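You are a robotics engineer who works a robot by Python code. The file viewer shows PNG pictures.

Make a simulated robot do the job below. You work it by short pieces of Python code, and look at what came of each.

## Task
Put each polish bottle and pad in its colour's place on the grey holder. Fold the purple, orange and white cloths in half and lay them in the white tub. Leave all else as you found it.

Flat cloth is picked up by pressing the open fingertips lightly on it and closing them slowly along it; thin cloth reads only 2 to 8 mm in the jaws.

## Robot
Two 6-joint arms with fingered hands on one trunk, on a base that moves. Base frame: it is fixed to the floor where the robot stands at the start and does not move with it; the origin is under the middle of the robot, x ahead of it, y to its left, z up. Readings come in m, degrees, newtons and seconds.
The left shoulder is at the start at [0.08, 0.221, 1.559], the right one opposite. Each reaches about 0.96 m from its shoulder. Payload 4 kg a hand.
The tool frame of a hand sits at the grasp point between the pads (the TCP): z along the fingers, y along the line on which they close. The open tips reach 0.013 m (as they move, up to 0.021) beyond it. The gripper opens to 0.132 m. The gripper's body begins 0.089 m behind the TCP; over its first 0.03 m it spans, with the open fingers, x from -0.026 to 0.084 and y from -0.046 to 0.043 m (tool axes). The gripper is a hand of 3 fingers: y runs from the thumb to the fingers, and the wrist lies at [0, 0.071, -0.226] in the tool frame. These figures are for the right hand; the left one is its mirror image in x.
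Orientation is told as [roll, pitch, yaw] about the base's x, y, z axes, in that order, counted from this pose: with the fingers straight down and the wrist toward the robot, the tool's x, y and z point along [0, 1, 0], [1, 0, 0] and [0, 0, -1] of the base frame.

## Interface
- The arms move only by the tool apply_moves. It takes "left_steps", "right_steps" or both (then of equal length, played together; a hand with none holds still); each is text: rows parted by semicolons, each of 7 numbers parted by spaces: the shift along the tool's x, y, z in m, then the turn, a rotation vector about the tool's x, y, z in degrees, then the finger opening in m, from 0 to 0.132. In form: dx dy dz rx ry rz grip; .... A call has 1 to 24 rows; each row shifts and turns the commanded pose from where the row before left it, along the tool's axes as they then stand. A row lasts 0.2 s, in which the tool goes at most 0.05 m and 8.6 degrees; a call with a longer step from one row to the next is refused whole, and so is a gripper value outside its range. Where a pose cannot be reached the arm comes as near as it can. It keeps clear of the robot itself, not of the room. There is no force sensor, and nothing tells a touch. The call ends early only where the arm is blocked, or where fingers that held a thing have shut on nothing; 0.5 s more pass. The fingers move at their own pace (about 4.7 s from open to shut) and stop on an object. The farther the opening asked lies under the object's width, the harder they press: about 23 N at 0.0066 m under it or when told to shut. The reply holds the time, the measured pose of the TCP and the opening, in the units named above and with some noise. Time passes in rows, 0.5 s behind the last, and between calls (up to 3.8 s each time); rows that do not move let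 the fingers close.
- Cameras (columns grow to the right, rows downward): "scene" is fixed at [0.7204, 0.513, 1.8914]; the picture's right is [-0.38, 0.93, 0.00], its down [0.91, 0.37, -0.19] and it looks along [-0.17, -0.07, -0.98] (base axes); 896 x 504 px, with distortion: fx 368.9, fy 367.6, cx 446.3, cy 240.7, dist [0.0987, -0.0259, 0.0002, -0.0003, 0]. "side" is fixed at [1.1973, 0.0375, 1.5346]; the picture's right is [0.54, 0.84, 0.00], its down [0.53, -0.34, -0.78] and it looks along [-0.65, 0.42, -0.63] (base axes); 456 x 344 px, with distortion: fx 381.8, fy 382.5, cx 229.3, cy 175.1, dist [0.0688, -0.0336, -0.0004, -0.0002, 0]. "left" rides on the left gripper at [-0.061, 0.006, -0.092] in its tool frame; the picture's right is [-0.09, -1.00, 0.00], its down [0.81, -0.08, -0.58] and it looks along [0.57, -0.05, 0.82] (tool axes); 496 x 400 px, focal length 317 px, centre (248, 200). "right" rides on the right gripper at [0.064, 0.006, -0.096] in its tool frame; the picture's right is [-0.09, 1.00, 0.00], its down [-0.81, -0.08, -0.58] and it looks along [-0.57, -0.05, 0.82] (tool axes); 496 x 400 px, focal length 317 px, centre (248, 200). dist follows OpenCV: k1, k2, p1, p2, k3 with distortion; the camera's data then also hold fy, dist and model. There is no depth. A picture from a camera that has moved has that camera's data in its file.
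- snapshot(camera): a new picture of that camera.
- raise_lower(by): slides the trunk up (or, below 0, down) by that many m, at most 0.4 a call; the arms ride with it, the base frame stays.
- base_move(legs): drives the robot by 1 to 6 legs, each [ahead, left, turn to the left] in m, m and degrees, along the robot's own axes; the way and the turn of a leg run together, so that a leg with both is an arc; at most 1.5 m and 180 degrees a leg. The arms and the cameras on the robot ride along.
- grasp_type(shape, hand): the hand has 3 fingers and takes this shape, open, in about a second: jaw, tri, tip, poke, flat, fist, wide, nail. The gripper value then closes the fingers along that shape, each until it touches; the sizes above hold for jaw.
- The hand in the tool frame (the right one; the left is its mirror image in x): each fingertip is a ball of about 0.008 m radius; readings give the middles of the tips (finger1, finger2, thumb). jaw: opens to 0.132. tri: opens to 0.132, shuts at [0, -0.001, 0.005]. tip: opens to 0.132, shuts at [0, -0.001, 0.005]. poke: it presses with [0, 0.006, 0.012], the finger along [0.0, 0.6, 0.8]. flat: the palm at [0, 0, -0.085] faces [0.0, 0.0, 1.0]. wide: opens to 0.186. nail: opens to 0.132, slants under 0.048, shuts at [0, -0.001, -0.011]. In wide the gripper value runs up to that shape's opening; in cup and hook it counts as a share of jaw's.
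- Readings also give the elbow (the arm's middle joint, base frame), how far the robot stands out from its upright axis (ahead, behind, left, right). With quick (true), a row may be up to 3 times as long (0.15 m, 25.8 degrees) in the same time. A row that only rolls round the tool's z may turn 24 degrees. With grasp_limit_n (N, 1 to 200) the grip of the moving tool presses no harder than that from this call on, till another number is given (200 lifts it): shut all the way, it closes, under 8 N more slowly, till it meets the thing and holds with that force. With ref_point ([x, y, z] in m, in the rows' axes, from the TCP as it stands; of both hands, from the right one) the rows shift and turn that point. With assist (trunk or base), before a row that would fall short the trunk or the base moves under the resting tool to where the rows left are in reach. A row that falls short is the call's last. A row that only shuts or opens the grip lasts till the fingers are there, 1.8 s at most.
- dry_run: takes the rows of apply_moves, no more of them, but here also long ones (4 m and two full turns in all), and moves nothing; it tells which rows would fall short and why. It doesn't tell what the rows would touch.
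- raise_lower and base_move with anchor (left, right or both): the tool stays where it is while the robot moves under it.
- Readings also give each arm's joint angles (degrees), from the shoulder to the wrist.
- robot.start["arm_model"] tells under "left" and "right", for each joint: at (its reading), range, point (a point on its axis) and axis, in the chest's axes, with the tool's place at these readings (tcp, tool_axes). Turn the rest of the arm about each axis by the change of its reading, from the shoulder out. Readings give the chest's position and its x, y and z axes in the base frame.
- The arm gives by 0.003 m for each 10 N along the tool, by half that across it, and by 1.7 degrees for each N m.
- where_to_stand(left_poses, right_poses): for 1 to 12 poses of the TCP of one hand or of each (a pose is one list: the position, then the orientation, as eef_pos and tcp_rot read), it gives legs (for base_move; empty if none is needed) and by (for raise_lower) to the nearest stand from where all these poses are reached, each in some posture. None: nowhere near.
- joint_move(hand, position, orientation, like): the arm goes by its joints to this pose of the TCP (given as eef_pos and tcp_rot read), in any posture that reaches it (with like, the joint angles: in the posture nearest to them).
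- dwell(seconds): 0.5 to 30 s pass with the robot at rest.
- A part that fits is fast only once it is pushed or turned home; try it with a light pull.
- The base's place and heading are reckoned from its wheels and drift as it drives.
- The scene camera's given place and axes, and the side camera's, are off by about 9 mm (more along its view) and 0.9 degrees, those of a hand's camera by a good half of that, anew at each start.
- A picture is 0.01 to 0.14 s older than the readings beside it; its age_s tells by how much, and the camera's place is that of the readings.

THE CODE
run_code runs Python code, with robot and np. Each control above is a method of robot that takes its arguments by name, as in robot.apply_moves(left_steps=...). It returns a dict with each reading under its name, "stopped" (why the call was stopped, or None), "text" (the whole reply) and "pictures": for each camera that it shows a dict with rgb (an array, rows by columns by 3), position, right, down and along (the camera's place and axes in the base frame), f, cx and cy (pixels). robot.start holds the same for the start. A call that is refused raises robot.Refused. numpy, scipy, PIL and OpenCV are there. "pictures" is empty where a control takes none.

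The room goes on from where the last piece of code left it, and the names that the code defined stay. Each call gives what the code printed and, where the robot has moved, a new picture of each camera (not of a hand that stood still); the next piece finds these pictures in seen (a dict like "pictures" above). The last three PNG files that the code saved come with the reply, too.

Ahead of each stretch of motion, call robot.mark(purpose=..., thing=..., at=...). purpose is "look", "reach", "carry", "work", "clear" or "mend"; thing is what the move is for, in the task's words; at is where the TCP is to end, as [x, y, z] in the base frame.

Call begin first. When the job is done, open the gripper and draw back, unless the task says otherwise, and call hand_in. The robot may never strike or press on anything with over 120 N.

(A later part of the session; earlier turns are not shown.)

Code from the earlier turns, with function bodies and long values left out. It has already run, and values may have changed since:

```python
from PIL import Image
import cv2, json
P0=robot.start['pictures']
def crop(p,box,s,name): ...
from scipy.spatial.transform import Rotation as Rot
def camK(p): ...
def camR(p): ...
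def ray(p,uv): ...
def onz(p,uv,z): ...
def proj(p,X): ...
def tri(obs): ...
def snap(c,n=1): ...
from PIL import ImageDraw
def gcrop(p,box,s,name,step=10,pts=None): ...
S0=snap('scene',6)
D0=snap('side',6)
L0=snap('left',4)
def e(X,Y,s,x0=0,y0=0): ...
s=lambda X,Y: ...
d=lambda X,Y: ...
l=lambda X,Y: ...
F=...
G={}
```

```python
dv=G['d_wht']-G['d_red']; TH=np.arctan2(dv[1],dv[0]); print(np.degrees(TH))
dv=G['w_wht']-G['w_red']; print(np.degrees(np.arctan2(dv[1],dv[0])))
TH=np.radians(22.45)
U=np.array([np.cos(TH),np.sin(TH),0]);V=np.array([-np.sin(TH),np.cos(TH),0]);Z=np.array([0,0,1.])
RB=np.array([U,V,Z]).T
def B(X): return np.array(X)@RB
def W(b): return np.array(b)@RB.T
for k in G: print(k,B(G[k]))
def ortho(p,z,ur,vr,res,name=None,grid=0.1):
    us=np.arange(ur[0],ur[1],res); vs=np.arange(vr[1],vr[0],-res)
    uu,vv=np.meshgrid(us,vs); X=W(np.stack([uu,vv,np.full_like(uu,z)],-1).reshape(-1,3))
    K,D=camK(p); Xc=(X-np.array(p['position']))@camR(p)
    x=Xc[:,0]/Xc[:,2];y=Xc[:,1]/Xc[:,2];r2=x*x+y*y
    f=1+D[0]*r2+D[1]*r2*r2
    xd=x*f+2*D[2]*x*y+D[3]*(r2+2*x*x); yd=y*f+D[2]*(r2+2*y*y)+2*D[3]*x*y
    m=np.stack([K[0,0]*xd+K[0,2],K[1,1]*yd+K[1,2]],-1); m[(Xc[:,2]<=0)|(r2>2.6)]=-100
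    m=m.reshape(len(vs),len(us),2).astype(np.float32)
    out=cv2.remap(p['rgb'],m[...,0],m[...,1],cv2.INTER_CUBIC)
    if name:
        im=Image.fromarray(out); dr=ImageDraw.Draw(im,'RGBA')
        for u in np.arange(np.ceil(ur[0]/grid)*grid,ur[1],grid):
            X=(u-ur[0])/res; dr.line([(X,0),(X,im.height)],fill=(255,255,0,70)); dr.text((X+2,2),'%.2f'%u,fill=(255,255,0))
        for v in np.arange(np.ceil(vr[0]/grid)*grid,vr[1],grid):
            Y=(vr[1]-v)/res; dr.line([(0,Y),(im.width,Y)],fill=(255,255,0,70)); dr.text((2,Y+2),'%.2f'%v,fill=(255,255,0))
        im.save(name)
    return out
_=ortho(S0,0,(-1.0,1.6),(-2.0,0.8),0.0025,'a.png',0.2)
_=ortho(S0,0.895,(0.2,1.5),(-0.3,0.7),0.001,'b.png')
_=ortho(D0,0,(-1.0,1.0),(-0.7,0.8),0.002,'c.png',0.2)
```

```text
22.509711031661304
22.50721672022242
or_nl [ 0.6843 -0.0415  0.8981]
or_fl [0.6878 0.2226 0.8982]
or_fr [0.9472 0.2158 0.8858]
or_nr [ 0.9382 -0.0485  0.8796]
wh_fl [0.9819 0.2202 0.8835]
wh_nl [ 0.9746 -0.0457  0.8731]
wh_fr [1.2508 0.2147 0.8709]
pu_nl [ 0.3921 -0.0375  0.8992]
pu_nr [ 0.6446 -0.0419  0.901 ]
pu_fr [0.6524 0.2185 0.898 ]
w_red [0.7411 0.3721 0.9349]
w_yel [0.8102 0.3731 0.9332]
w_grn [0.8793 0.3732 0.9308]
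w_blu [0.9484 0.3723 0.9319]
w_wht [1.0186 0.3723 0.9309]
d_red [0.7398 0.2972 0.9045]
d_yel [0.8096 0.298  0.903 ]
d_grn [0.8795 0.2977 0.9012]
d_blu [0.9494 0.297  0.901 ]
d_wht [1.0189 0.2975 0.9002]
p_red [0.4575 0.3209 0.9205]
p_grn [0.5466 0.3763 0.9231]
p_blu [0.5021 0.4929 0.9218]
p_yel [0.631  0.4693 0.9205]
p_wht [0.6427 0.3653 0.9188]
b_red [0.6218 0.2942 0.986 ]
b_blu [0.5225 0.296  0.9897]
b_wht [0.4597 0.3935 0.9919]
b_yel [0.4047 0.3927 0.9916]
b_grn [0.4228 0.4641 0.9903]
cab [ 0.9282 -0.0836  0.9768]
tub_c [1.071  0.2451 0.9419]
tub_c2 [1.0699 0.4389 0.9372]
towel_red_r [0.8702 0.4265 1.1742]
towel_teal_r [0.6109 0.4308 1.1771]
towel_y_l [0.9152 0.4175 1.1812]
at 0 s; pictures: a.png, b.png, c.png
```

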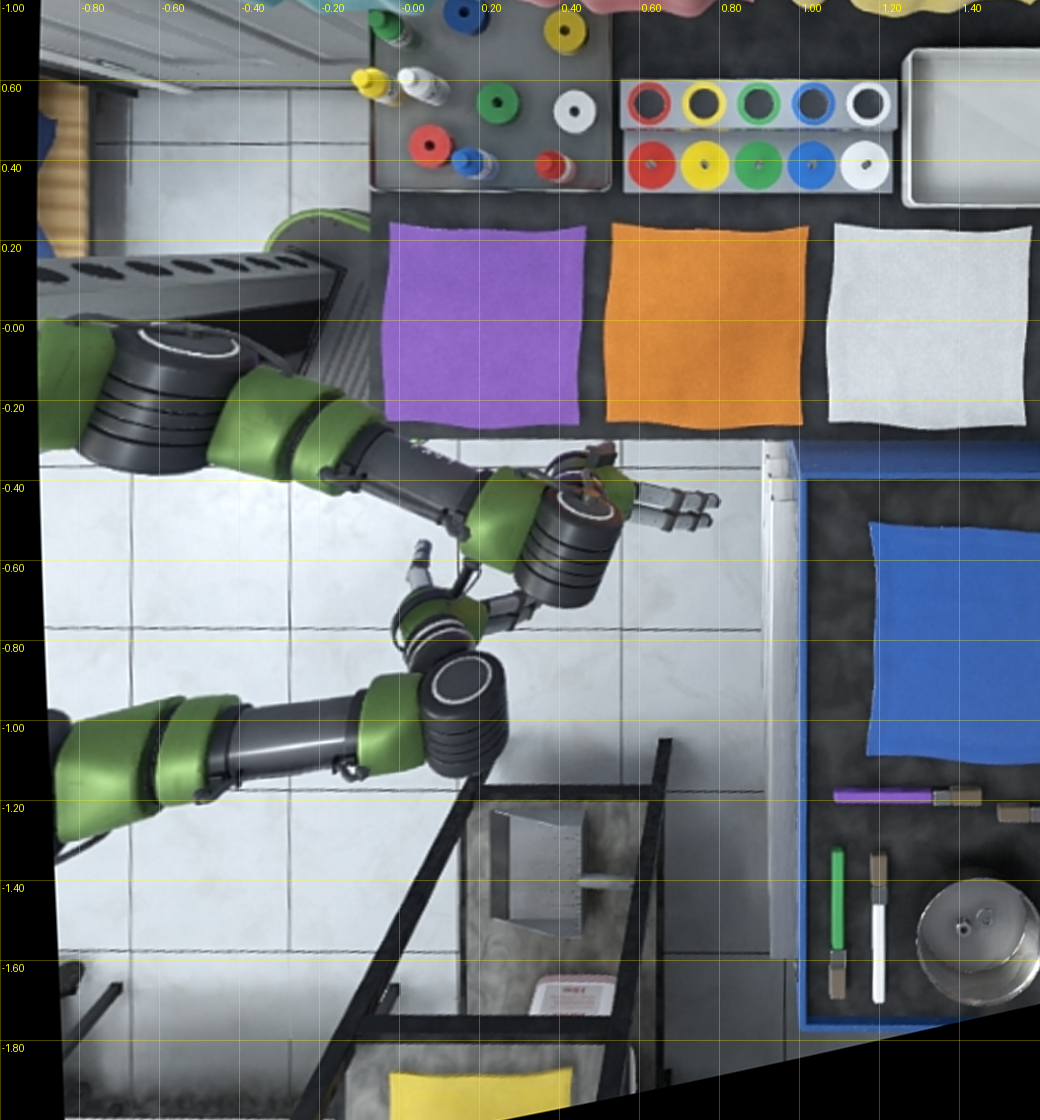

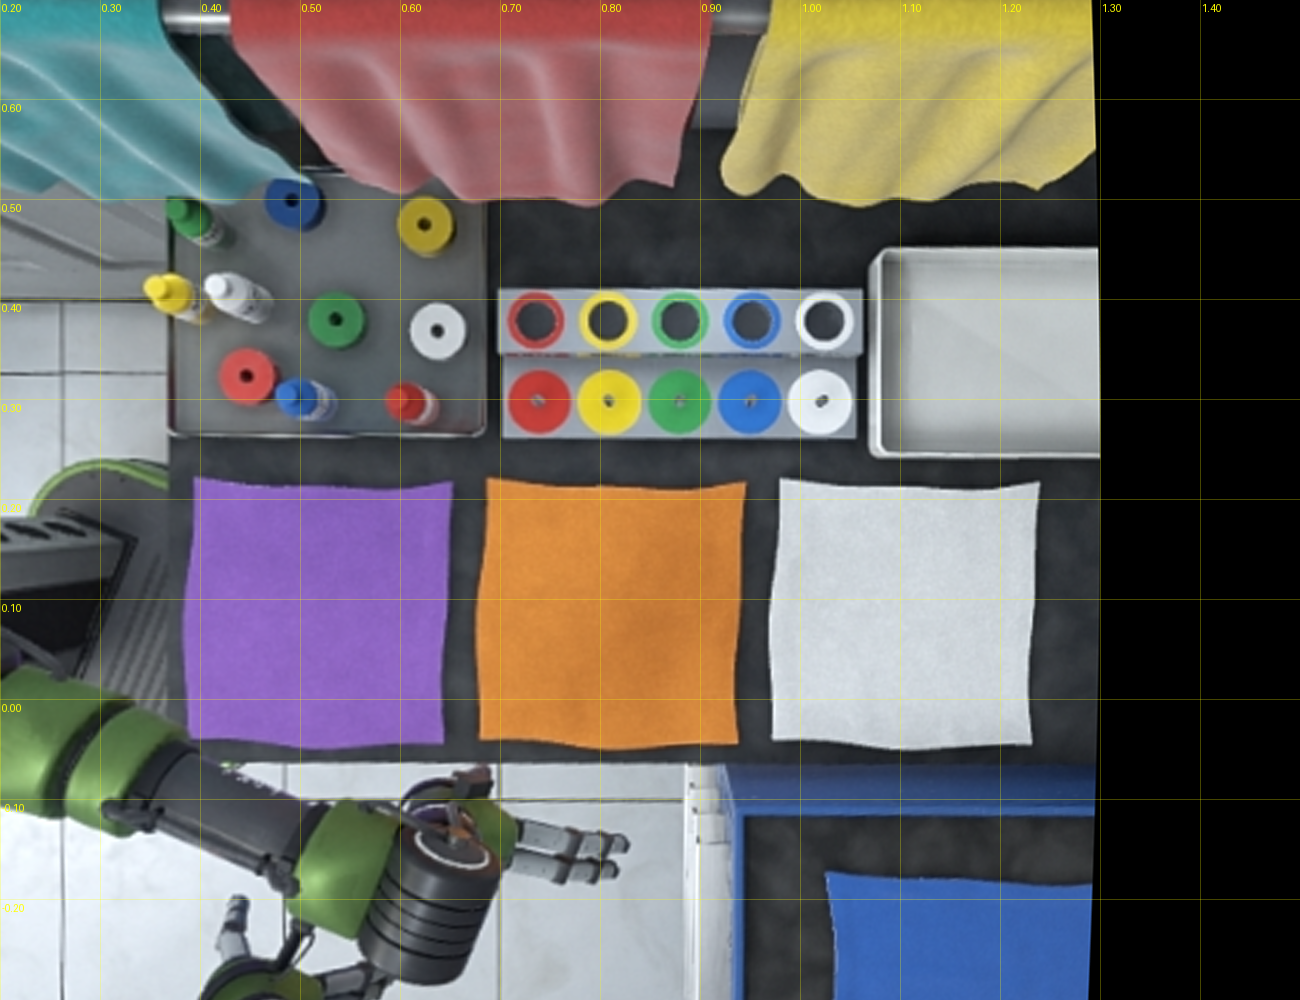

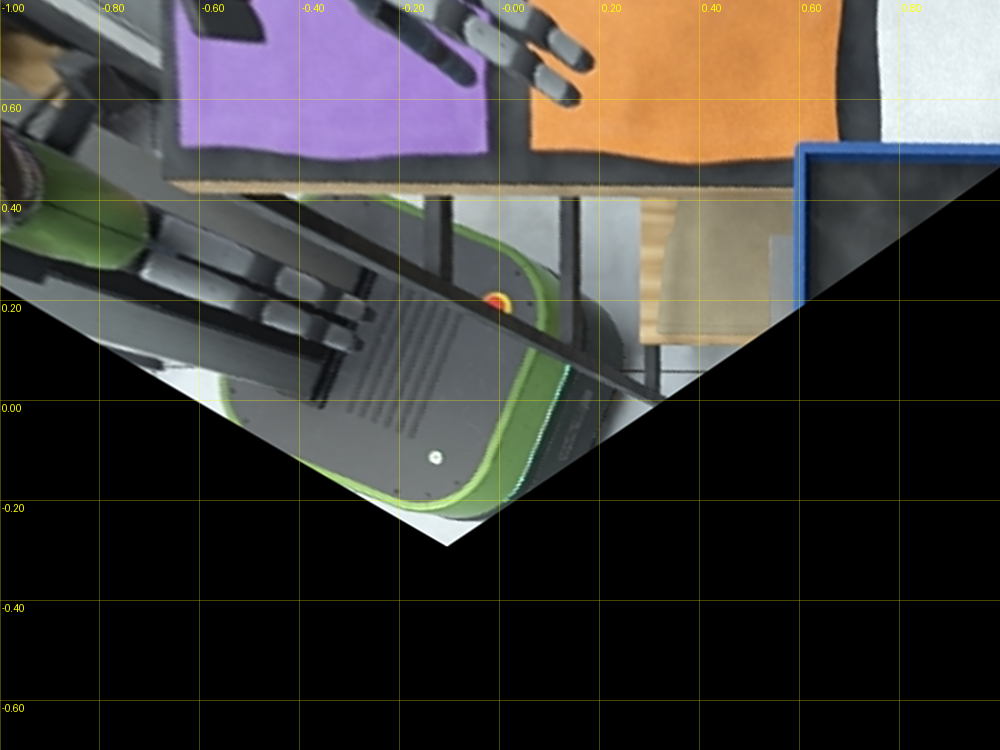

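```python
AM=robot.start['arm_model']
R0=np.array([[0,1,0],[1,0,0],[0,0,-1.]]).T
def rpy2R(rpy): return Rot.from_euler('xyz',rpy,degrees=True).as_matrix()@R0
def R2rpy(R): return Rot.from_matrix(R@R0.T).as_euler('xyz',degrees=True)
def orth(M):
    u,s_,vt=np.linalg.svd(M); return u@vt
def rodr(a,t):
    Kx=np.array([[0,-a[2],a[1]],[a[2],0,-a[0]],[-a[1],a[0],0]]); return np.eye(3)+np.sin(t)*Kx+(1-np.cos(t))*Kx@Kx
_M={h:dict(at=np.array(AM[h]['at']),pt=np.array(AM[h]['point']),ax=np.array([np.array(a)/max(np.linalg.norm(a),1e-9) for a in AM[h]['axis']]),tcp=np.array(AM[h]['tcp']),R=orth(np.array(AM[h]['tool_axes']).T),rng=np.array(AM[h]['range'])) for h in('left','right')}
JI=[0,1,3,4,5,6]
def fk(h,q):
    m=_M[h];R=np.eye(3);t=np.zeros(3);pts=[];axs=[]
    for i in range(7):
        pts.append(R@m['pt'][i]+t);axs.append(R@m['ax'][i])
        if i==2: continue
        Ri=rodr(m['ax'][i],np.radians(q[i]-m['at'][i]))
        t=t+R@(m['pt'][i]-Ri@m['pt'][i]);R=R@Ri
    return R@m['tcp']+t,R@m['R'],np.array(pts),np.array(axs)
def ik(h,p,R,q0,it=60):
    q=np.array(q0,float);m=_M[h]
    for k in range(it):
        pp,RR,pts,axs=fk(h,q)
        er=np.r_[p-pp,0.3*Rot.from_matrix(R@RR.T).as_rotvec()]
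        if np.linalg.norm(er)<1e-5:break
        J=np.array([np.r_[np.cross(axs[i],pp-pts[i]),0.3*axs[i]] for i in JI]).T
        dq=J.T@np.linalg.solve(J@J.T+2e-4*np.eye(6),er)
        n=np.abs(dq).max()
        if n>0.3:dq*=0.3/n
        q[JI]+=np.degrees(dq);q=np.clip(q,m['rng'][:,0],m['rng'][:,1])
    return q,np.linalg.norm(er)
def Rz(a): return Rot.from_euler('z',a,degrees=True).as_matrix()
def toolR(ydir,tilt=0,tx=0):
    # bench frame: y heading ydir, z down, then turned about tool y by tilt (wrist goes to -x for tilt>0), about tool x by tx
    y=np.array([np.cos(np.radians(ydir)),np.sin(np.radians(ydir)),0]);z=np.array([0,0,-1.]);x=np.cross(y,z)
    return np.array([x,y,z]).T@Rot.from_euler('y',tilt,degrees=True).as_matrix()@Rot.from_euler('x',tx,degrees=True).as_matrix()
def ikb(h,stand,pb,Rb,q0):
    # stand=(u,v,heading,chest z) bench frame
    Rc=Rz(stand[2]);c=np.array([stand[0],stand[1],stand[3]])+Rc@np.array([0.008,0.001,0])
    q,er=ik(h,Rc.T@(np.array(pb)-c),Rc.T@Rb,q0)
    pts=fk(h,q)[2]@Rc.T+c
    return q,er,pts
print(np.linalg.norm(_M['left']['pt'][3]-_M['left']['pt'][1]),np.linalg.norm(_M['left']['pt'][5]-_M['left']['pt'][3]))
print(rpy2R(robot.start['left_tcp_rot']).T)
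cols=['red','yel','grn','blu','wht']
def test(h,stand,yd,tilt,q0):
    print(h,stand,yd,tilt)
    for k in ['b_','w_','p_','d_']:
        for c in cols:
            p=B(G[k+c]);p[2]={'b_':0.96,'w_':0.97,'p_':0.92,'d_':0.92}[k]
            q,er,pts=ikb(h,stand,p,toolR(yd,tilt),q0)
            print(' ',k+c,q[JI].round(0),'ERR %.3f'%er if er>1e-3 else '','wrist',pts[5].round(3),'elbow z %.2f'%pts[3][2])
test('left',(0.46,-0.37,20,1.42),215,-20,[50,40,0,50,0,-50,-120])
test('right',(0.55,-0.37,90,1.32),-35,20,[10,40,0,50,0,-50,-120])
```

```text
0.3769262792642614 0.3441103602043972
[[ 0.      1.      0.    ]
 [ 0.878   0.      0.4787]
 [ 0.4787  0.     -0.878 ]]
left (0.46, -0.37, 20, 1.42) 215 -20
  b_red [  45.    4.  117.    6.  -77. -172.] ERR 0.245 wrist [0.619 0.207 1.191] elbow z 1.05
  b_yel [  78.   20.  100.   27.  -84. -172.] ERR 0.395 wrist [0.399 0.34  1.217] elbow z 1.08
  b_grn [  75.   30.   84.   25.  -78. -172.] ERR 0.397 wrist [0.416 0.412 1.218] elbow z 1.11
  b_blu [  61.    2.  121.   16.  -82. -172.] ERR 0.314 wrist [0.521 0.222 1.202] elbow z 1.05
  b_wht [  71.   18.  102.   23.  -82. -172.] ERR 0.365 wrist [0.456 0.332 1.212] elbow z 1.08
  w_red [  36.   21.   94.   -1.  -71. -172.] ERR 0.201 wrist [0.736 0.278 1.195] elbow z 1.08
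  w_yel [  30.   26.   85.   -5.  -68. -172.] ERR 0.167 wrist [0.803 0.276 1.191] elbow z 1.10
  w_grn [  25.   33.   73.  -10.  -63. -172.] ERR 0.133 wrist [0.871 0.273 1.187] elbow z 1.13
  w_blu [  20.   42.   57.  -14.  -57. -172.] ERR 0.096 wrist [0.938 0.27  1.185] elbow z 1.17
  w_wht [  17.   59.   23.  -21.  -43. -172.] ERR 0.035 wrist [1.006 0.269 1.182] elbow z 1.26
  p_red [  71.    6.  111.   23.  -79. -172.] ERR 0.373 wrist [0.454 0.262 1.173] elbow z 1.05
  p_yel [  52.   28.   76.   12.  -62. -172.] ERR 0.296 wrist [0.629 0.391 1.159] elbow z 1.11
  p_grn [  59.   12.  101.   16.  -72. -172.] ERR 0.322 wrist [0.545 0.304 1.164] elbow z 1.06
  p_blu [  66.   32.   73.   21.  -66. -172.] ERR 0.375 wrist [0.498 0.434 1.174] elbow z 1.12
  p_wht [  47.   12.   99.    7.  -68. -172.] ERR 0.258 wrist [0.641 0.28  1.153] elbow z 1.06
  d_red [  31.    9.  101.   -5.  -67. -172.] ERR 0.171 wrist [0.733 0.2   1.141] elbow z 1.06
  d_yel [  24.   15.   92.  -10.  -65. -172.] ERR 0.132 wrist [0.801 0.198 1.137] elbow z 1.07
  d_grn [  19.   23.   81.  -14.  -62. -172.] ERR 0.096 wrist [0.869 0.195 1.135] elbow z 1.09
  d_blu [  15.   32.   65.  -18.  -57. -172.] ERR 0.059 wrist [0.937 0.194 1.133] elbow z 1.12
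  d_wht [  11.   45.   42.  -24.  -49. -172.] ERR 0.011 wrist [1.005 0.194 1.132] elbow z 1.19
right (0.55, -0.37, 90, 1.32) -35 20
  b_red [ -16.   31.   96.   11.  -85. -172.] ERR 0.277 wrist [0.624 0.213 1.196] elbow z 1.02
  b_yel [ -32.   61.   37.    1.  -55. -172.] ERR 0.213 wrist [0.409 0.3   1.186] elbow z 1.17
  b_grn [ -27.   69.   22.    5.  -46. -172.] ERR 0.253 wrist [0.446 0.341 1.195] elbow z 1.22
  b_blu [ -26.   35.   88.    5.  -79. -172.] ERR 0.235 wrist [0.526 0.207 1.189] elbow z 1.03
  b_wht [ -27.   54.   51.    4.  -62. -172.] ERR 0.237 wrist [0.463 0.305 1.19 ] elbow z 1.13
  w_red [  -3.   43.   79.   21.  -82. -172.] ERR 0.346 wrist [0.744 0.306 1.218] elbow z 1.07
  w_yel [   4.   45.   76.   25.  -84. -172.] ERR 0.377 wrist [0.815 0.315 1.224] elbow z 1.08
  w_grn [  11.   48.   70.   29.  -84. -172.] ERR 0.410 wrist [0.888 0.325 1.23 ] elbow z 1.10
  w_blu [  17.   54.   61.   32.  -84. -172.] ERR 0.449 wrist [0.962 0.336 1.237] elbow z 1.13
  w_wht [  23.   66.   38.   36.  -78. -172.] ERR 0.509 wrist [1.046 0.356 1.247] elbow z 1.20
  p_red [ -31.   40.   71.    1.  -67. -172.] ERR 0.215 wrist [0.462 0.229 1.147] elbow z 1.06
  p_yel [ -11.   70.   17.   21.  -47. -172.] ERR 0.372 wrist [0.637 0.405 1.173] elbow z 1.23
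  p_grn [ -21.   44.   66.    9.  -66. -172.] ERR 0.272 wrist [0.549 0.294 1.155] elbow z 1.08
  p_blu [ -21.   67.   21.   11.  -44. -172.] ERR 0.312 wrist [0.524 0.37  1.166] elbow z 1.21
  p_wht [ -12.   39.   76.   15.  -73. -172.] ERR 0.311 wrist [0.645 0.291 1.162] elbow z 1.05
  d_red [  -3.   28.   95.   20.  -84. -172.] ERR 0.339 wrist [0.742 0.229 1.167] elbow z 1.01
  d_yel [   5.   30.   93.   25.  -86. -172.] ERR 0.373 wrist [0.814 0.239 1.173] elbow z 1.02
  d_grn [  12.   33.   89.   29.  -88. -172.] ERR 0.407 wrist [0.887 0.249 1.18 ] elbow z 1.03
  d_blu [  19.   38.   81.   33.  -89. -172.] ERR 0.443 wrist [0.962 0.259 1.186] elbow z 1.05
  d_wht [  26.   46.   69.   36.  -88. -172.] ERR 0.484 wrist [1.04  0.274 1.193] elbow z 1.09
at 0 s; pictures: none, as the robot has not moved
```

```python
gcrop(D0,(0,170,260,344),5,'a.png',step=20)
gcrop(S0,(170,120,370,320),5,'b.png',step=20)
R0p=snap('right',4)
gcrop(R0p,(0,0,496,400),2.2,'c.png',step=50)
```

```text
at 0 s; pictures: a.png, b.png, c.png
```

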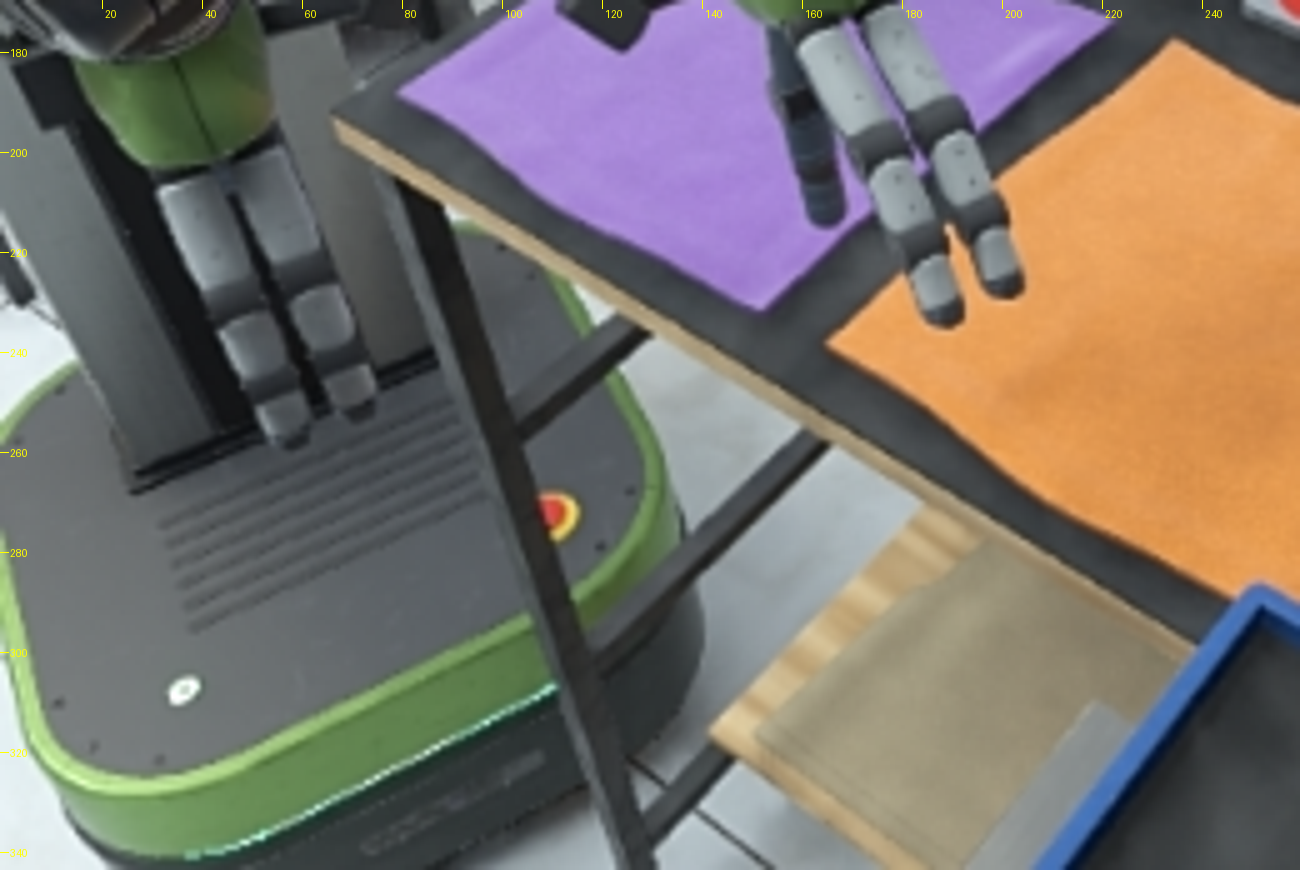

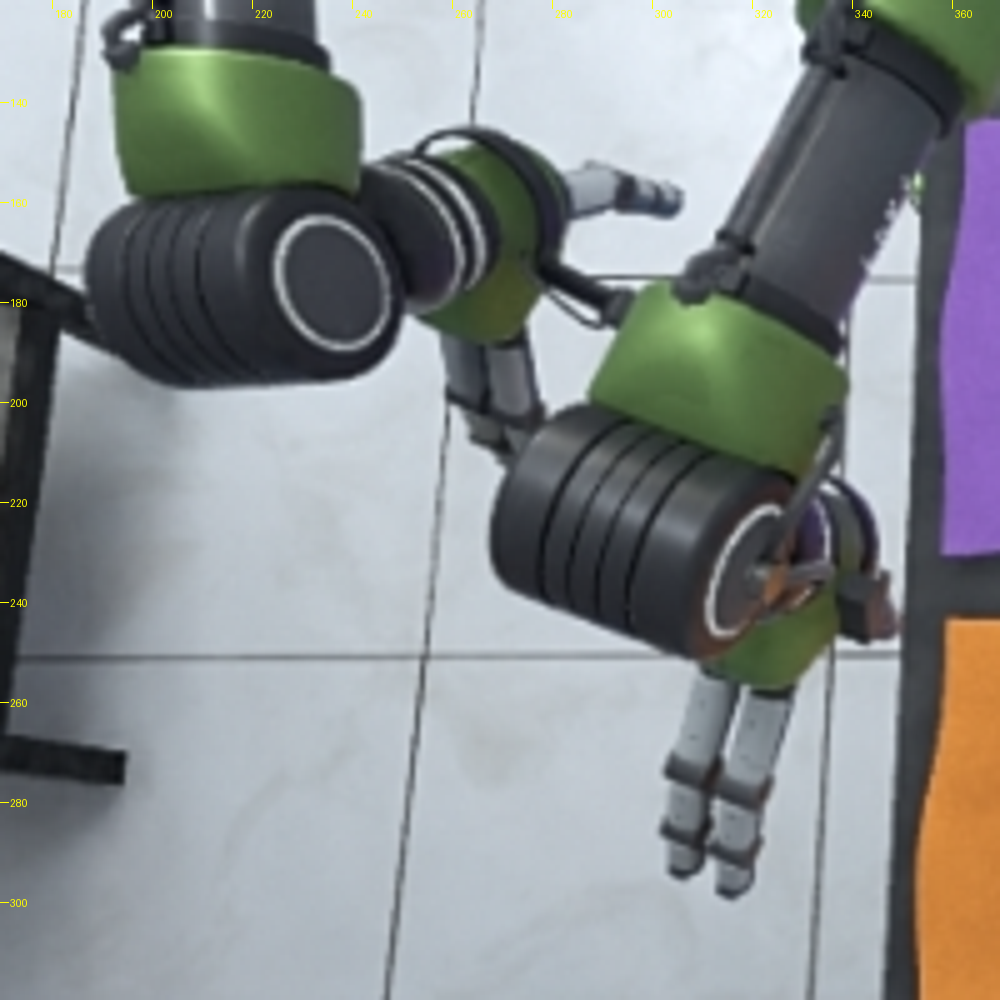

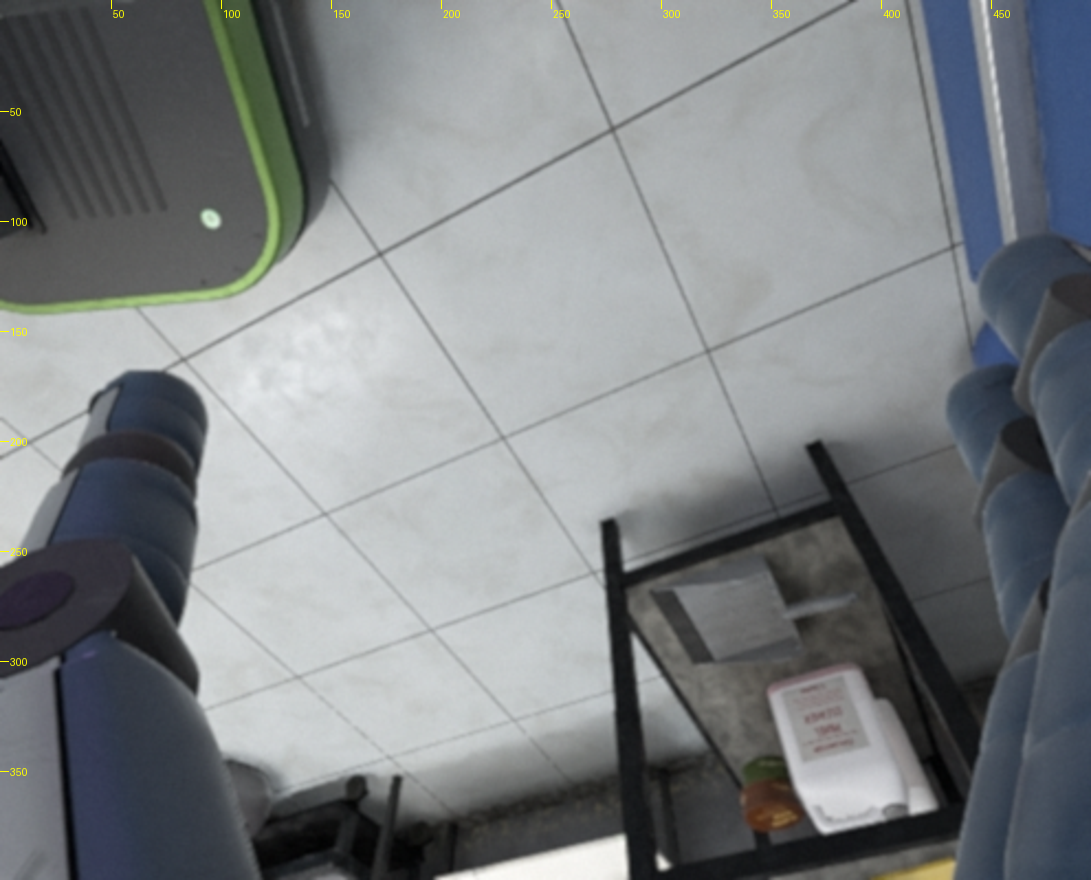

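```python
r=lambda X,Y:e(X,Y,2.2)
print('rack feet',B(onz(R0p,r(610,520),0)),B(onz(R0p,r(815,442),0)),B(onz(S0,s(388,546),0)))
print('cab floor',B(onz(R0p,r(950,240),0)),B(onz(L0,l(868,102),0.05)))
d5=lambda X,Y:e(X,Y,5,0,170)
X,rr=tri([(R0p,r(210,218)),(D0,d5(184,690))]);print('button',X,rr)
zb=X[2]
for uv in [(30,314),(130,304),(230,294),(265,272),(278,235),(255,130),(218,0)]: print(onz(R0p,r(*uv),zb))
for uv in [(0,690),(20,740),(70,780),(130,795),(200,785),(500,650),(620,580),(665,490),(640,390),(590,290),(480,225)]: print('side',onz(D0,d5(*uv),zb))
for uv in [(300,245),(330,180),(320,130),(290,20)]: print('low',onz(R0p,r(*uv),0.03))
def test(h,stand,yd,tilt,q0):
    print(h,stand,yd,tilt)
    for k in ['b_','w_','p_','d_']:
        for c in cols:
            p=B(G[k+c]);p[2]={'b_':0.96,'w_':0.97,'p_':0.92,'d_':0.92}[k]
            q,er,pts=ikb(h,stand,p,toolR(yd,tilt),q0)
            print(' ',k+c,q[JI].round(0),'ERR %.3f'%er if er>1e-3 else '','wrist',pts[5].round(3),'elbow z %.2f'%pts[3][2])
test('left',(0.48,-0.37,20,1.42),205,-20,[50,40,0,50,0,-50,120])
test('right',(0.55,-0.37,90,1.32),-25,20,[10,40,0,50,0,-50,120])
```

```text
rack feet [ 0.2385 -1.0536  0.    ] [ 0.6666 -1.0552  0.    ] [ 0.6592 -1.0501  0.    ]
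cab floor [ 0.9603 -0.7681  0.    ] [ 0.9575 -0.0872  0.05  ]
button [ 0.2007 -0.1124  0.3335] [0.0007 0.0007]
[-0.0498 -0.2008  0.3335]
[ 0.072  -0.1995  0.3335]
[ 0.1917 -0.1982  0.3335]
[ 0.2402 -0.1762  0.3335]
[ 0.2681 -0.1365  0.3335]
[ 0.2787 -0.0306  0.3335]
[0.2819 0.0796 0.3335]
side [ 0.1311 -0.2167  0.3335]
side [ 0.1794 -0.2112  0.3335]
side [ 0.2287 -0.1885  0.3335]
side [ 0.2617 -0.1579  0.3335]
side [ 0.2795 -0.1186  0.3335]
side [0.2891 0.0768 0.3335]
side [0.2803 0.1675 0.3335]
side [0.2222 0.2245 0.3335]
side [0.1182 0.2443 0.3335]
side [-0.0089  0.2487  0.3335]
side [-0.136   0.1955  0.3335]
low [ 0.1685 -0.2467  0.03  ]
low [ 0.2411 -0.1559  0.03  ]
low [ 0.2456 -0.0879  0.03  ]
low [0.2441 0.0455 0.03  ]
left (0.48, -0.37, 20, 1.42) 205 -20
  b_red [ 52.  -2. 120.  17. -77. 128.]  wrist [0.59  0.194 1.172] elbow z 1.04
  b_yel [ 84.  12. 103.  36. -88. 101.]  wrist [0.373 0.293 1.172] elbow z 1.06
  b_grn [ 80.  22.  89.  34. -82. 101.]  wrist [0.391 0.364 1.172] elbow z 1.09
  b_blu [ 69.  -4. 122.  27. -83. 114.]  wrist [0.491 0.196 1.172] elbow z 1.04
  b_wht [ 77.  11. 105.  32. -85. 106.]  wrist [0.428 0.294 1.172] elbow z 1.06
  w_red [ 41.  16.  99.  10. -72. 138.]  wrist [0.71  0.272 1.182] elbow z 1.07
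  w_yel [ 34.  21.  91.   5. -69. 144.]  wrist [0.779 0.273 1.182] elbow z 1.09
  w_grn [ 28.  28.  80.   1. -65. 149.]  wrist [0.848 0.273 1.182] elbow z 1.11
  w_blu [ 23.  36.  66.  -3. -59. 155.]  wrist [0.917 0.272 1.182] elbow z 1.14
  w_wht [ 19.  48.  45.  -8. -50. 161.]  wrist [0.987 0.272 1.182] elbow z 1.20
  p_red [ 79.  -2. 113.  33. -82. 103.]  wrist [0.426 0.221 1.132] elbow z 1.04
  p_yel [ 57.  22.  82.  22. -66. 118.]  wrist [0.6   0.369 1.132] elbow z 1.09
  p_grn [ 65.   6. 104.  26. -74. 113.]  wrist [0.515 0.276 1.132] elbow z 1.05
  p_blu [ 71.  24.  79.  31. -71. 105.]  wrist [0.471 0.393 1.132] elbow z 1.09
  p_wht [ 52.   7. 102.  18. -69. 125.]  wrist [0.611 0.265 1.132] elbow z 1.05
  d_red [ 36.   4. 106.   6. -67. 142.]  wrist [0.708 0.197 1.132] elbow z 1.05
  d_yel [ 28.  11.  97.   1. -64. 149.]  wrist [0.778 0.198 1.132] elbow z 1.06
  d_grn [ 22.  18.  87.  -4. -62. 156.]  wrist [0.848 0.198 1.132] elbow z 1.08
  d_blu [ 17.  27.  74.  -8. -58. 162.]  wrist [0.918 0.197 1.132] elbow z 1.10
  d_wht [ 13.  38.  55. -12. -51. 168.]  wrist [0.987 0.198 1.132] elbow z 1.15
right (0.55, -0.37, 90, 1.32) -25 20
  b_red [-14.  26. 100.  20. -86. 127.]  wrist [0.653 0.194 1.172] elbow z 1.00
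  b_yel [-30.  55.  48.  10. -60. 136.]  wrist [0.436 0.293 1.172] elbow z 1.13
  b_grn [-26.  77.   2.  18. -37. 124.] ERR 0.019 wrist [0.464 0.345 1.175] elbow z 1.28
  b_blu [-24.  30.  93.  13. -81. 135.]  wrist [0.554 0.196 1.172] elbow z 1.02
  b_wht [-26.  49.  59.  13. -66. 133.]  wrist [0.491 0.294 1.172] elbow z 1.10
  w_red [  0.  35.  86.  28. -87. 115.]  wrist [0.773 0.272 1.182] elbow z 1.04
  w_yel [  7.  36.  85.  32. -89. 109.]  wrist [0.842 0.273 1.182] elbow z 1.04
  w_grn [ 14.  38.  81.  35. -91. 103.]  wrist [0.911 0.273 1.182] elbow z 1.05
  w_blu [ 20.  41.  76.  38. -93.  97.]  wrist [0.98  0.273 1.182] elbow z 1.06
  w_wht [ 27.  46.  67.  40. -93.  91.]  wrist [1.05  0.273 1.182] elbow z 1.09
  p_red [-29.  36.  76.  10. -69. 137.]  wrist [0.489 0.221 1.132] elbow z 1.04
  p_yel [ -9.  53.  45.  26. -61. 112.]  wrist [0.662 0.37  1.132] elbow z 1.12
  p_grn [-19.  38.  72.  17. -70. 127.]  wrist [0.578 0.276 1.132] elbow z 1.05
  p_blu [-19.  66.  19.  21. -45. 118.] ERR 0.027 wrist [0.542 0.369 1.136] elbow z 1.20
  p_wht [-10.  32.  82.  23. -77. 120.]  wrist [0.674 0.266 1.132] elbow z 1.03
  d_red [  0.  21. 100.  28. -87. 115.]  wrist [0.771 0.197 1.132] elbow z 0.99
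  d_yel [  8.  22.  99.  33. -90. 109.]  wrist [0.841 0.198 1.132] elbow z 0.99
  d_grn [ 16.  24.  95.  36. -93. 102.]  wrist [0.911 0.198 1.132] elbow z 0.99
  d_blu [ 23.  28.  90.  40. -95.  96.]  wrist [0.981 0.197 1.132] elbow z 1.01
  d_wht [ 30.  32.  82.  42. -97.  89.]  wrist [1.05  0.198 1.132] elbow z 1.02
at 0 s; pictures: none, as the robot has not moved
```

```python
from scipy.interpolate import CubicSpline, PchipInterpolator
from scipy.spatial.transform import Slerp
ST={'r':robot.start}
CMD={}
def upd(r,sync=()):
    ST['r']=r
    for h in sync: CMD[h]=[B(r[h+'_eef_pos']),RB.T@rpy2R(r[h+'_tcp_rot']),r[h+'_grip_width']]
upd(robot.start,('left','right'))
CMD['left'][2]=CMD['right'][2]=0.132
def status(hs=('left',)):
    r=ST['r']
    for h in hs:
        p=B(r[h+'_eef_pos']);R=RB.T@rpy2R(r[h+'_tcp_rot'])
        print(h,'tcp',p,'err mm',((p-CMD[h][0])*1000).round(1),'rot err',np.degrees(Rot.from_matrix(R@CMD[h][1].T).as_rotvec()).round(2),'grip',r[h+'_grip_width'],'q',r[h+'_joint angles'])
    print('t',r['clock'],'stopped',r['stopped'],'chest',B(r['chest position']))
def dense(start,wps,rad=0.03,N=600):
    """polyline with rounded corners; wps=[(p,R)], returns dense positions, rotations"""
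    P=[np.array(start[0],float)]+[np.array(w[0],float) for w in wps];Rs=[start[1]]+[w[1] for w in wps]
    L=[max(np.linalg.norm(P[i+1]-P[i]),np.degrees(Rot.from_matrix(Rs[i+1]@Rs[i].T).magnitude())*0.05/8.6,1e-5) for i in range(len(P)-1)]
    S=np.r_[0,np.cumsum(L)];t=np.linspace(0,S[-1],N)
    pos=np.stack([np.interp(t,S,[p[k] for p in P]) for k in range(3)],1)
    rot=Slerp(S,Rot.from_matrix(Rs))(t)
    for i in range(1,len(P)-1):
        a=min(rad,L[i-1]*0.5,L[i]*0.5);m=np.abs(t-S[i])<a
        if m.any():
            w=((t[m]-S[i]+a)/(2*a))[:,None];A=P[i]+(P[i-1]-P[i])*a/L[i-1];C=P[i]+(P[i+1]-P[i])*a/L[i]
            pos[m]=(1-w)**2*A+2*w*(1-w)*P[i]+w*w*C
    return pos,rot,S[-1]
def plan(h,wps,v=0.04,v0=0.012,v1=0.008,acc=0.012,rad=0.04,n=None,grip=None,gfrom=0,start=None):
    """list of (p,R,g), one per row; v: metres a row"""
    st=start or CMD[h]
    pos,rot,L=dense(st,wps,rad)
    t=np.linspace(0,L,len(pos))
    sp=np.minimum(v,np.minimum(np.sqrt((v0*.5)**2+2*acc*t),np.sqrt((v1*.5)**2+2*acc*0.7*(L-t))))
    T=np.r_[0,np.cumsum(np.diff(t)/(0.5*(sp[1:]+sp[:-1])))]
    nn=n or max(1,int(np.ceil(T[-1])))
    si=np.interp(np.arange(1,nn+1)/nn*T[-1],T,t)
    sl=Slerp(t,rot);out=[];g=st[2]
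    for i,x in enumerate(si):
        x=min(x,t[-1])
        if grip is not None and i>=gfrom: g=grip
        out.append((np.array([np.interp(x,t,pos[:,k]) for k in range(3)]),sl(x).as_matrix(),g))
    return out
def rows(st,path):
    p,R=st[0],st[1];o=[]
    for q,Q,g in path:
        dd=R.T@(q-p);rv=np.degrees(Rot.from_matrix(R.T@Q).as_rotvec())
        assert np.linalg.norm(dd)<0.05 and np.linalg.norm(rv)<8.6,(dd,rv)
        o.append(' '.join('%.5f'%x for x in dd)+' '+' '.join('%.4f'%x for x in rv)+' %.4f'%g);p,R=q,Q
    return o
def run(left=None,right=None,**kw):
    paths={h:list(p) for h,p in(('left',left),('right',right)) if p}
    n=max(len(p) for p in paths.values())
    for h in paths: paths[h]+= [paths[h][-1]]*(n-len(paths[h]))
    rw={h:rows(CMD[h],paths[h]) for h in paths}
    k=int(np.ceil(n/24));sz=int(np.ceil(n/k))
    for a in range(0,n,sz):
        r=robot.apply_moves(**{h+'_steps':'; '.join(rw[h][a:a+sz]) for h in paths},**kw)
        ST['r']=r
        for h in paths: CMD[h]=list(paths[h][min(a+sz,n)-1])
        if r['stopped']:
            print('STOPPED',r['stopped'],r['text']);break
    status(tuple(paths));return r
def chest():
    r=ST['r'];return B(r['chest position']),RB.T@orth(np.array(r['chest axes']).T)
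def simq(h,path,ch=None,q0=None,verbose=True):
    c,Rc=ch or chest();q=np.array(ST['r'][h+'_joint angles'] if q0 is None else q0,float);Q=[];E=[];PT=[];AX=[]
    for p,R,g in path:
        q,er=ik(h,Rc.T@(p-c),Rc.T@R,q);Q.append(q);E.append(er);f=fk(h,q);PT.append(f[2]@Rc.T+c);AX.append(f[3]@Rc.T)
    Q=np.array(Q)
    if verbose: print(h,'rows',len(path),'max err %.4f'%max(E),'qmin',Q.min(0)[JI].round(),'qmax',Q.max(0)[JI].round(),'max dq',np.abs(np.diff(Q,axis=0)).max().round(1) if len(Q)>1 else 0,'end',Q[-1][JI].round())
    return Q,np.array(E),np.array(PT),np.array(AX)
ST1=(0.52,-0.375,25.0);DZ=-0.11
def to_start(p,R):
    A=Rz(-22.45-ST1[2]);return A@(np.array(p)-np.array([ST1[0],ST1[1],DZ]))+B([-0.003,-0.0006,0]),A@R
pl,Rl=to_start((0.70,0.24,1.10),toolR(195,-22));print(pl)
pr=B([0.50,-0.22,1.25]);Rr=toolR(-22.45-75,20)
PL=plan('left',[(pl,Rl)],v=0.045,grip=0.075);PR=plan('right',[(pr,Rr)],n=len(PL))
a=simq('left',PL);b=simq('right',PR)
print(a[2][::4,5],a[2][::4,3]);print(b[2][::4,5])
# base way
def base_clear(u,v,hd):
    out=[]
    obs={'leg':np.array([[0.37,-0.065],[0.41,-0.065],[0.37,0.0],[0.37,0.1],[0.37,0.2],[0.37,0.3]]),'cab':np.array([[0.885,y] for y in np.arange(-0.8,-0.05,0.02)]),'rack':np.array([[x,-1.03] for x in np.arange(0.2,0.7,0.02)])}
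    for k,o in obs.items():
        q=np.abs((o-[u,v])@Rz(hd)[:2,:2])-[0.15,0.11];out.append((np.linalg.norm(np.maximum(q,0),axis=1)-0.14).min())
    return np.array(out)
def leg_for(a,b):
    th=np.radians(b[2]-a[2]);dd=Rz(a[2])[:2,:2].T@(np.array(b[:2])-a[:2])
    M=np.eye(2) if abs(th)<1e-6 else np.array([[np.sin(th),-(1-np.cos(th))],[1-np.cos(th),np.sin(th)]])/th
    return np.r_[np.linalg.solve(M,dd),np.degrees(th)]
def leg_pts(a,lg):
    o=[]
    for f in np.linspace(0.001,1,20):
        th=np.radians(lg[2])*f+1e-9;M=np.array([[np.sin(th),-(1-np.cos(th))],[1-np.cos(th),np.sin(th)]])/th
        o.append(np.r_[np.array(a[:2])+Rz(a[2])[:2,:2]@M@(lg[:2]*f),a[2]+lg[2]*f])
    return o
way=[(-0.003,0,-22.45),(0.10,-0.39,0.0),ST1]
LEGS=[leg_for(way[i],way[i+1]) for i in range(2)];print(LEGS)
for i in range(2): print(np.array([base_clear(*x) for x in leg_pts(way[i],LEGS[i])]).min(0))
```

```text
[0.5718 0.2839 1.21  ]
left rows 25 max err 0.0000 qmin [   0.    3.   57.    1. -110.    2.] qmax [ 36.  37. 135.  24. -95. 133.] max dq 6.9 end [ 36.   4. 135.  16. -96. 133.]
right rows 25 max err 0.1164 qmin [ -23.   16.   35.   17. -115.   26.] qmax [  14.   44.  128.   63. -115.  102.] max dq 7.4 end [  14.   17.  128.   63. -115.  102.]
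[[ 0.7119 -0.0503  1.2617]
 [ 0.6674  0.0147  1.2856]
 [ 0.611   0.0823  1.3129]
 [ 0.5576  0.1383  1.3405]
 [ 0.5123  0.1856  1.3702]
 [ 0.4787  0.2292  1.4026]
 [ 0.4667  0.2504  1.4191]] [[0.3934 0.0785 1.2799]
 [0.3425 0.1161 1.235 ]
 [0.2902 0.147  1.2067]
 [0.248  0.1657 1.1928]
 [0.2211 0.1757 1.1871]
 [0.215  0.1834 1.1863]
 [0.22   0.189  1.1873]]
[[ 0.6064 -0.2281  1.2145]
 [ 0.5675 -0.2724  1.2558]
 [ 0.5029 -0.3338  1.3142]
 [ 0.4346 -0.3849  1.366 ]
 [ 0.3661 -0.4247  1.4139]
 [ 0.3115 -0.4498  1.4513]
 [ 0.2896 -0.4585  1.4666]]
[array([ 0.1781, -0.3648, 22.45  ]), array([ 0.4166, -0.0769, 25.    ])]
[0.0401 0.495  0.39  ]
[0.0615 0.0428 0.3412]
at 0 s; pictures: none, as the robot has not moved
```

```python
def jplan(h,q1,n,grip=None,q0=None,start=None):
    c,Rc=chest();q0=np.array(ST['r'][h+'_joint angles'] if q0 is None else q0,float);st=start or CMD[h]
    p0,R0_=fk(h,q0)[:2];dp=st[0]-(Rc@p0+c);dR=st[1]@(Rc@R0_).T
    T=np.arange(1,n+1)/n;w=np.cumsum(np.minimum(1,np.minimum(np.arange(n)+1,n-np.arange(n))/3.5));w/=w[-1]
    out=[]
    for x in w:
        p,R=fk(h,q0+(np.array(q1)-q0)*x)[:2];out.append((Rc@p+c+dp,dR@Rc@R,st[2] if grip is None else grip))
    return out
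pl,Rl=to_start((0.68,0.27,1.10),toolR(195,-22))
PL=plan('left',[(pl,Rl)],v=0.047,grip=0.07,n=24)
PR=jplan('right',[5,22,0,105,25,-95,85],24,grip=0.07)
a=simq('left',PL);b=simq('right',PR);print(PR[-1][0],W(PR[-1][0]),PR[-1][1].T)
print(min(p[0][2] for p in PR))
rows(CMD['left'],PL);rows(CMD['right'],PR)
robot.mark(purpose='reach',thing='red polish bottle',at=W(pl).tolist())
r=run(left=PL,right=PR)
```

```text
left rows 24 max err 0.0000 qmin [   0.    4.   57.    1. -110.    2.] qmax [ 42.  36. 132.  26. -96. 130.] max dq 7.0 end [ 42.   6. 132.  19. -96. 130.]
right rows 24 max err 0.0000 qmin [ -23.   22.   32.   16. -114.   26.] qmax [  5.  45. 104.  25. -95.  85.] max dq 3.6 end [  5.  22. 104.  25. -95.  85.]
[ 0.5337 -0.5051  1.2029] [ 0.6861 -0.263   1.2029] [[ 0.7821 -0.275   0.5593]
 [-0.4892 -0.8269  0.2775]
 [ 0.3861 -0.4906 -0.7812]]
0.9868646540762437
left tcp [0.5781 0.319  1.2111] err mm [-2.2  0.1  1.1] rot err [0.05 0.08 0.  ] grip 0.0679 q [42.3, 6.0, 0.0, 132.6, 19.6, -97.0, 129.5]
right tcp [ 0.5314 -0.5053  1.2047] err mm [-2.3 -0.3  1.8] rot err [0.06 0.08 0.03] grip 0.0694 q [5.2, 22.0, 0.0, 105.3, 25.1, -95.6, 85.1]
t 6.2 stopped None chest [ 0.0035 -0.0007  1.5586]
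at 6 s; pictures: scene, right, left, side
```

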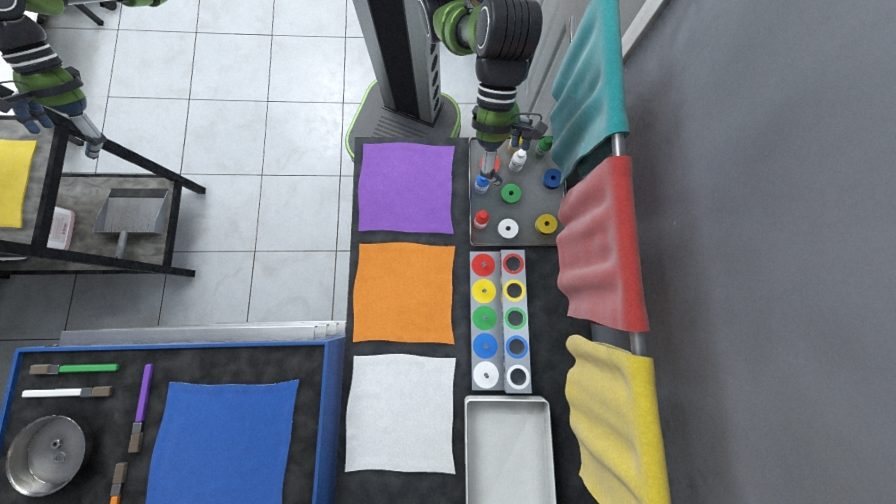

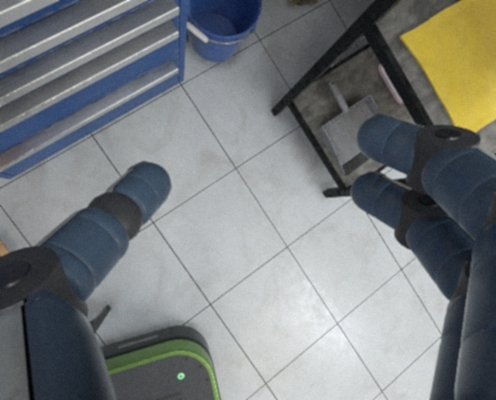

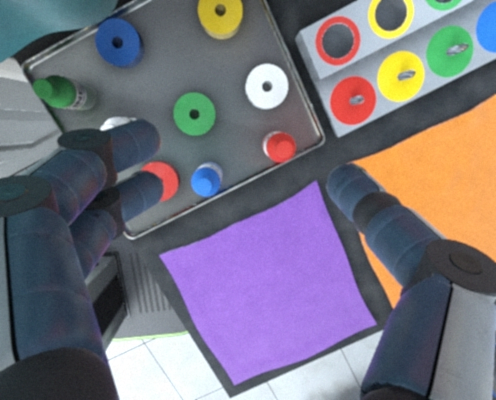

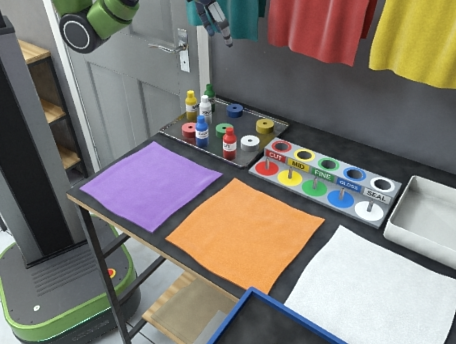

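```python
def hsnap(h,n=4):
    rs=[robot.snapshot(camera=h) for i in range(n)]
    ps=[x['pictures'][h] for x in rs]
    p=dict(ps[-1]); p['rgb']=np.mean([q['rgb'].astype(float) for q in ps],0).round().astype(np.uint8)
    for k in('position','right','down','along'): p[k]=np.mean([q[k] for q in ps],0)
    p['all']=rs
    return p
L1=hsnap('left');S1=snap('scene',6);D1=snap('side',6)
print(L1['all'][0].keys())
print([x['pictures']['left']['position'] for x in L1['all']])
for h in('left','right'):
    rel=Rz(22.45)@(CMD[h][0]-[-0.003,0,0])
    pts=np.array([np.r_[x[:2],0]+Rz(x[2])@rel for i in range(2) for x in leg_pts(way[i],LEGS[i])]);print(h,pts.min(0),pts.max(0))
```

```text
dict_keys(['stopped', 'text', 'taken', 'pictures'])
[array([0.411 , 0.5381, 1.3194]), array([0.411 , 0.5381, 1.3194]), array([0.411 , 0.5381, 1.3194]), array([0.411 , 0.5381, 1.3194])]
left [0.5174 0.1275 1.21  ] [0.6796 0.3187 1.21  ]
right [ 0.5339 -0.6518  1.2029] [ 1.255  -0.3212  1.2029]
at 6 s; pictures: none, as the robot has not moved
```

```python
robot.mark(purpose='reach',thing='red polish bottle',at=W([0.68,0.27,1.21]).tolist())
r=robot.base_move(legs=[[float(x) for x in lg] for lg in LEGS])
print(r['text']);upd(r,('left','right'));CMD['left'][2]=CMD['right'][2]=0.07
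status(('left','right'))
```

```text
clock: 11.9
left_eef_pos: [0.5167, 0.5008, 1.2109]
left_tcp_rot: [-22.0, -0.1, -141.5]
left_grip_width: 0.0679
left_shape: jaw
left_fingertips: [[-0.0118, 0.0414, 0.0049], [0.0117, 0.042, 0.005], [-0.0001, -0.0442, 0.0037]]
left_joint angles: [42.2, 6.1, 0.0, 132.5, 19.6, -97.1, 129.5]
left_elbow: [0.515, 0.133, 1.19]
right_eef_pos: [1.2801, 0.1867, 1.2036]
right_tcp_rot: [35.4, -16.1, -49.6]
right_grip_width: 0.0694
right_shape: jaw
right_fingertips: [[0.0124, 0.0432, 0.0051], [-0.012, 0.0426, 0.0045], [0.0001, -0.0437, 0.004]]
right_joint angles: [5.2, 22.0, 0.0, 105.2, 25.1, -95.5, 85.0]
right_elbow: [0.974, -0.117, 1.225]
trunk travel left (down, up): [-0.811, 0.029]
robot x, y, heading: [0.6291, -0.1512, 48.4]
stands out: [0.71, 0.29, 0.56, 0.32]
chest position: [0.631, -0.1471, 1.5585]
chest axes: [[0.663, 0.7486, -0.0032], [-0.7486, 0.663, -0.0003], [0.0019, 0.0026, 1.0]]
left tcp [0.6688 0.2655 1.2109] err mm [0. 0. 0.] rot err [0. 0. 0.] grip 0.0679 q [42.2, 6.1, 0.0, 132.5, 19.6, -97.1, 129.5]
right tcp [ 1.2544 -0.3163  1.2036] err mm [0. 0. 0.] rot err [0. 0. 0.] grip 0.0694 q [5.2, 22.0, 0.0, 105.2, 25.1, -95.5, 85.0]
t 11.9 stopped None chest [ 0.527  -0.3769  1.5585]
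at 12 s; pictures: scene, right, left, side
```

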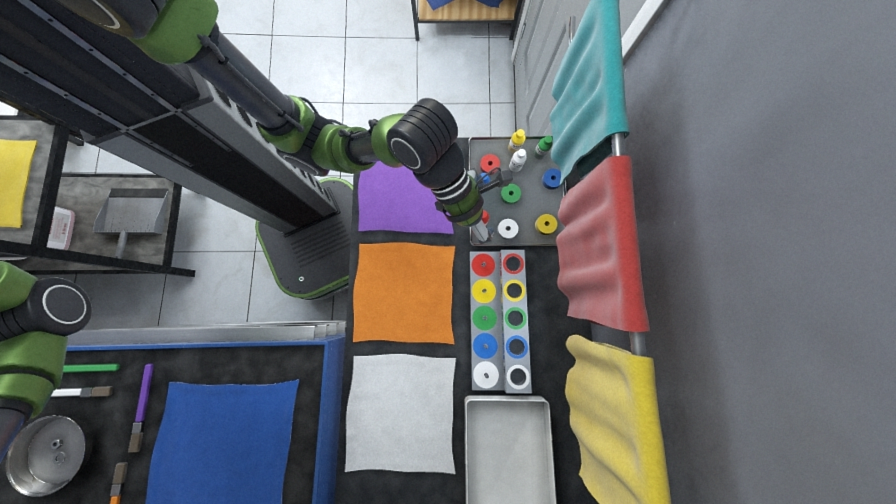

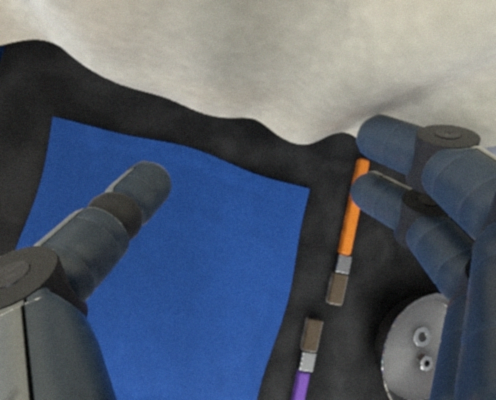

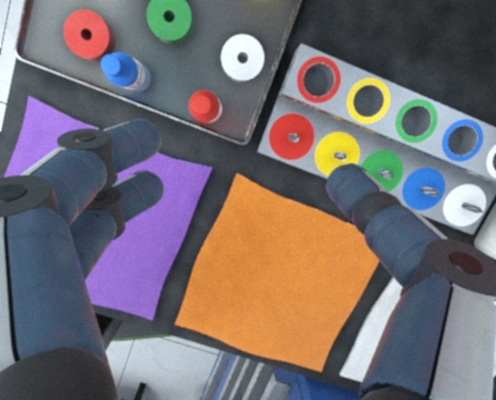

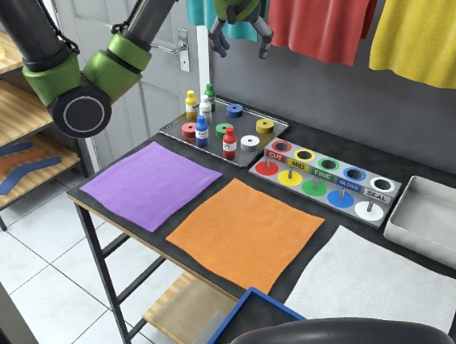

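```python
R2=hsnap('right');L2=hsnap('left');S2=snap('scene',6);D2=snap('side',6)
print(B(R2['position']),B(R2['along']))
for uv in [(0,45),(40,42),(150,95),(250,120),(300,143),(350,133),(480,150),(52,117),(308,187),(250,0),(0,0),(495,0)]: print(uv,B(onz(R2,uv,0.97)))
print(B(onz(S0,s(597,759),0.97)),B(onz(S0,s(338,765),0.97)))
gcrop(R2,(0,0,496,400),2.2,'a.png',step=50)
gcrop(L1,(0,0,496,260),3,'b.png',step=50)
gcrop(L2,(0,0,496,260),3,'c.png',step=50)
```

```text
[ 1.2431 -0.2922  1.3159] [ 0.0755 -0.2121 -0.9744]
(0, 45) [ 1.356  -0.0955  0.97  ]
(40, 42) [ 1.3708 -0.127   0.97  ]
(150, 95) [ 1.3522 -0.2385  0.97  ]
(250, 120) [ 1.3584 -0.3485  0.97  ]
(300, 143) [ 1.3498 -0.4124  0.97  ]
(350, 133) [ 1.3798 -0.472   0.97  ]
(480, 150) [ 1.4132 -0.6646  0.97  ]
(52, 117) [ 1.302  -0.1555  0.97  ]
(308, 187) [ 1.3021 -0.434   0.97  ]
(250, 0) [ 1.4922 -0.3162  0.97  ]
(0, 0) [ 1.3983 -0.0845  0.97  ]
(495, 0) [ 1.6252 -0.6445  0.97  ]
[ 1.0128 -0.1448  0.97  ] [ 1.0105 -0.4284  0.97  ]
at 12 s; pictures: a.png, b.png, c.png
```

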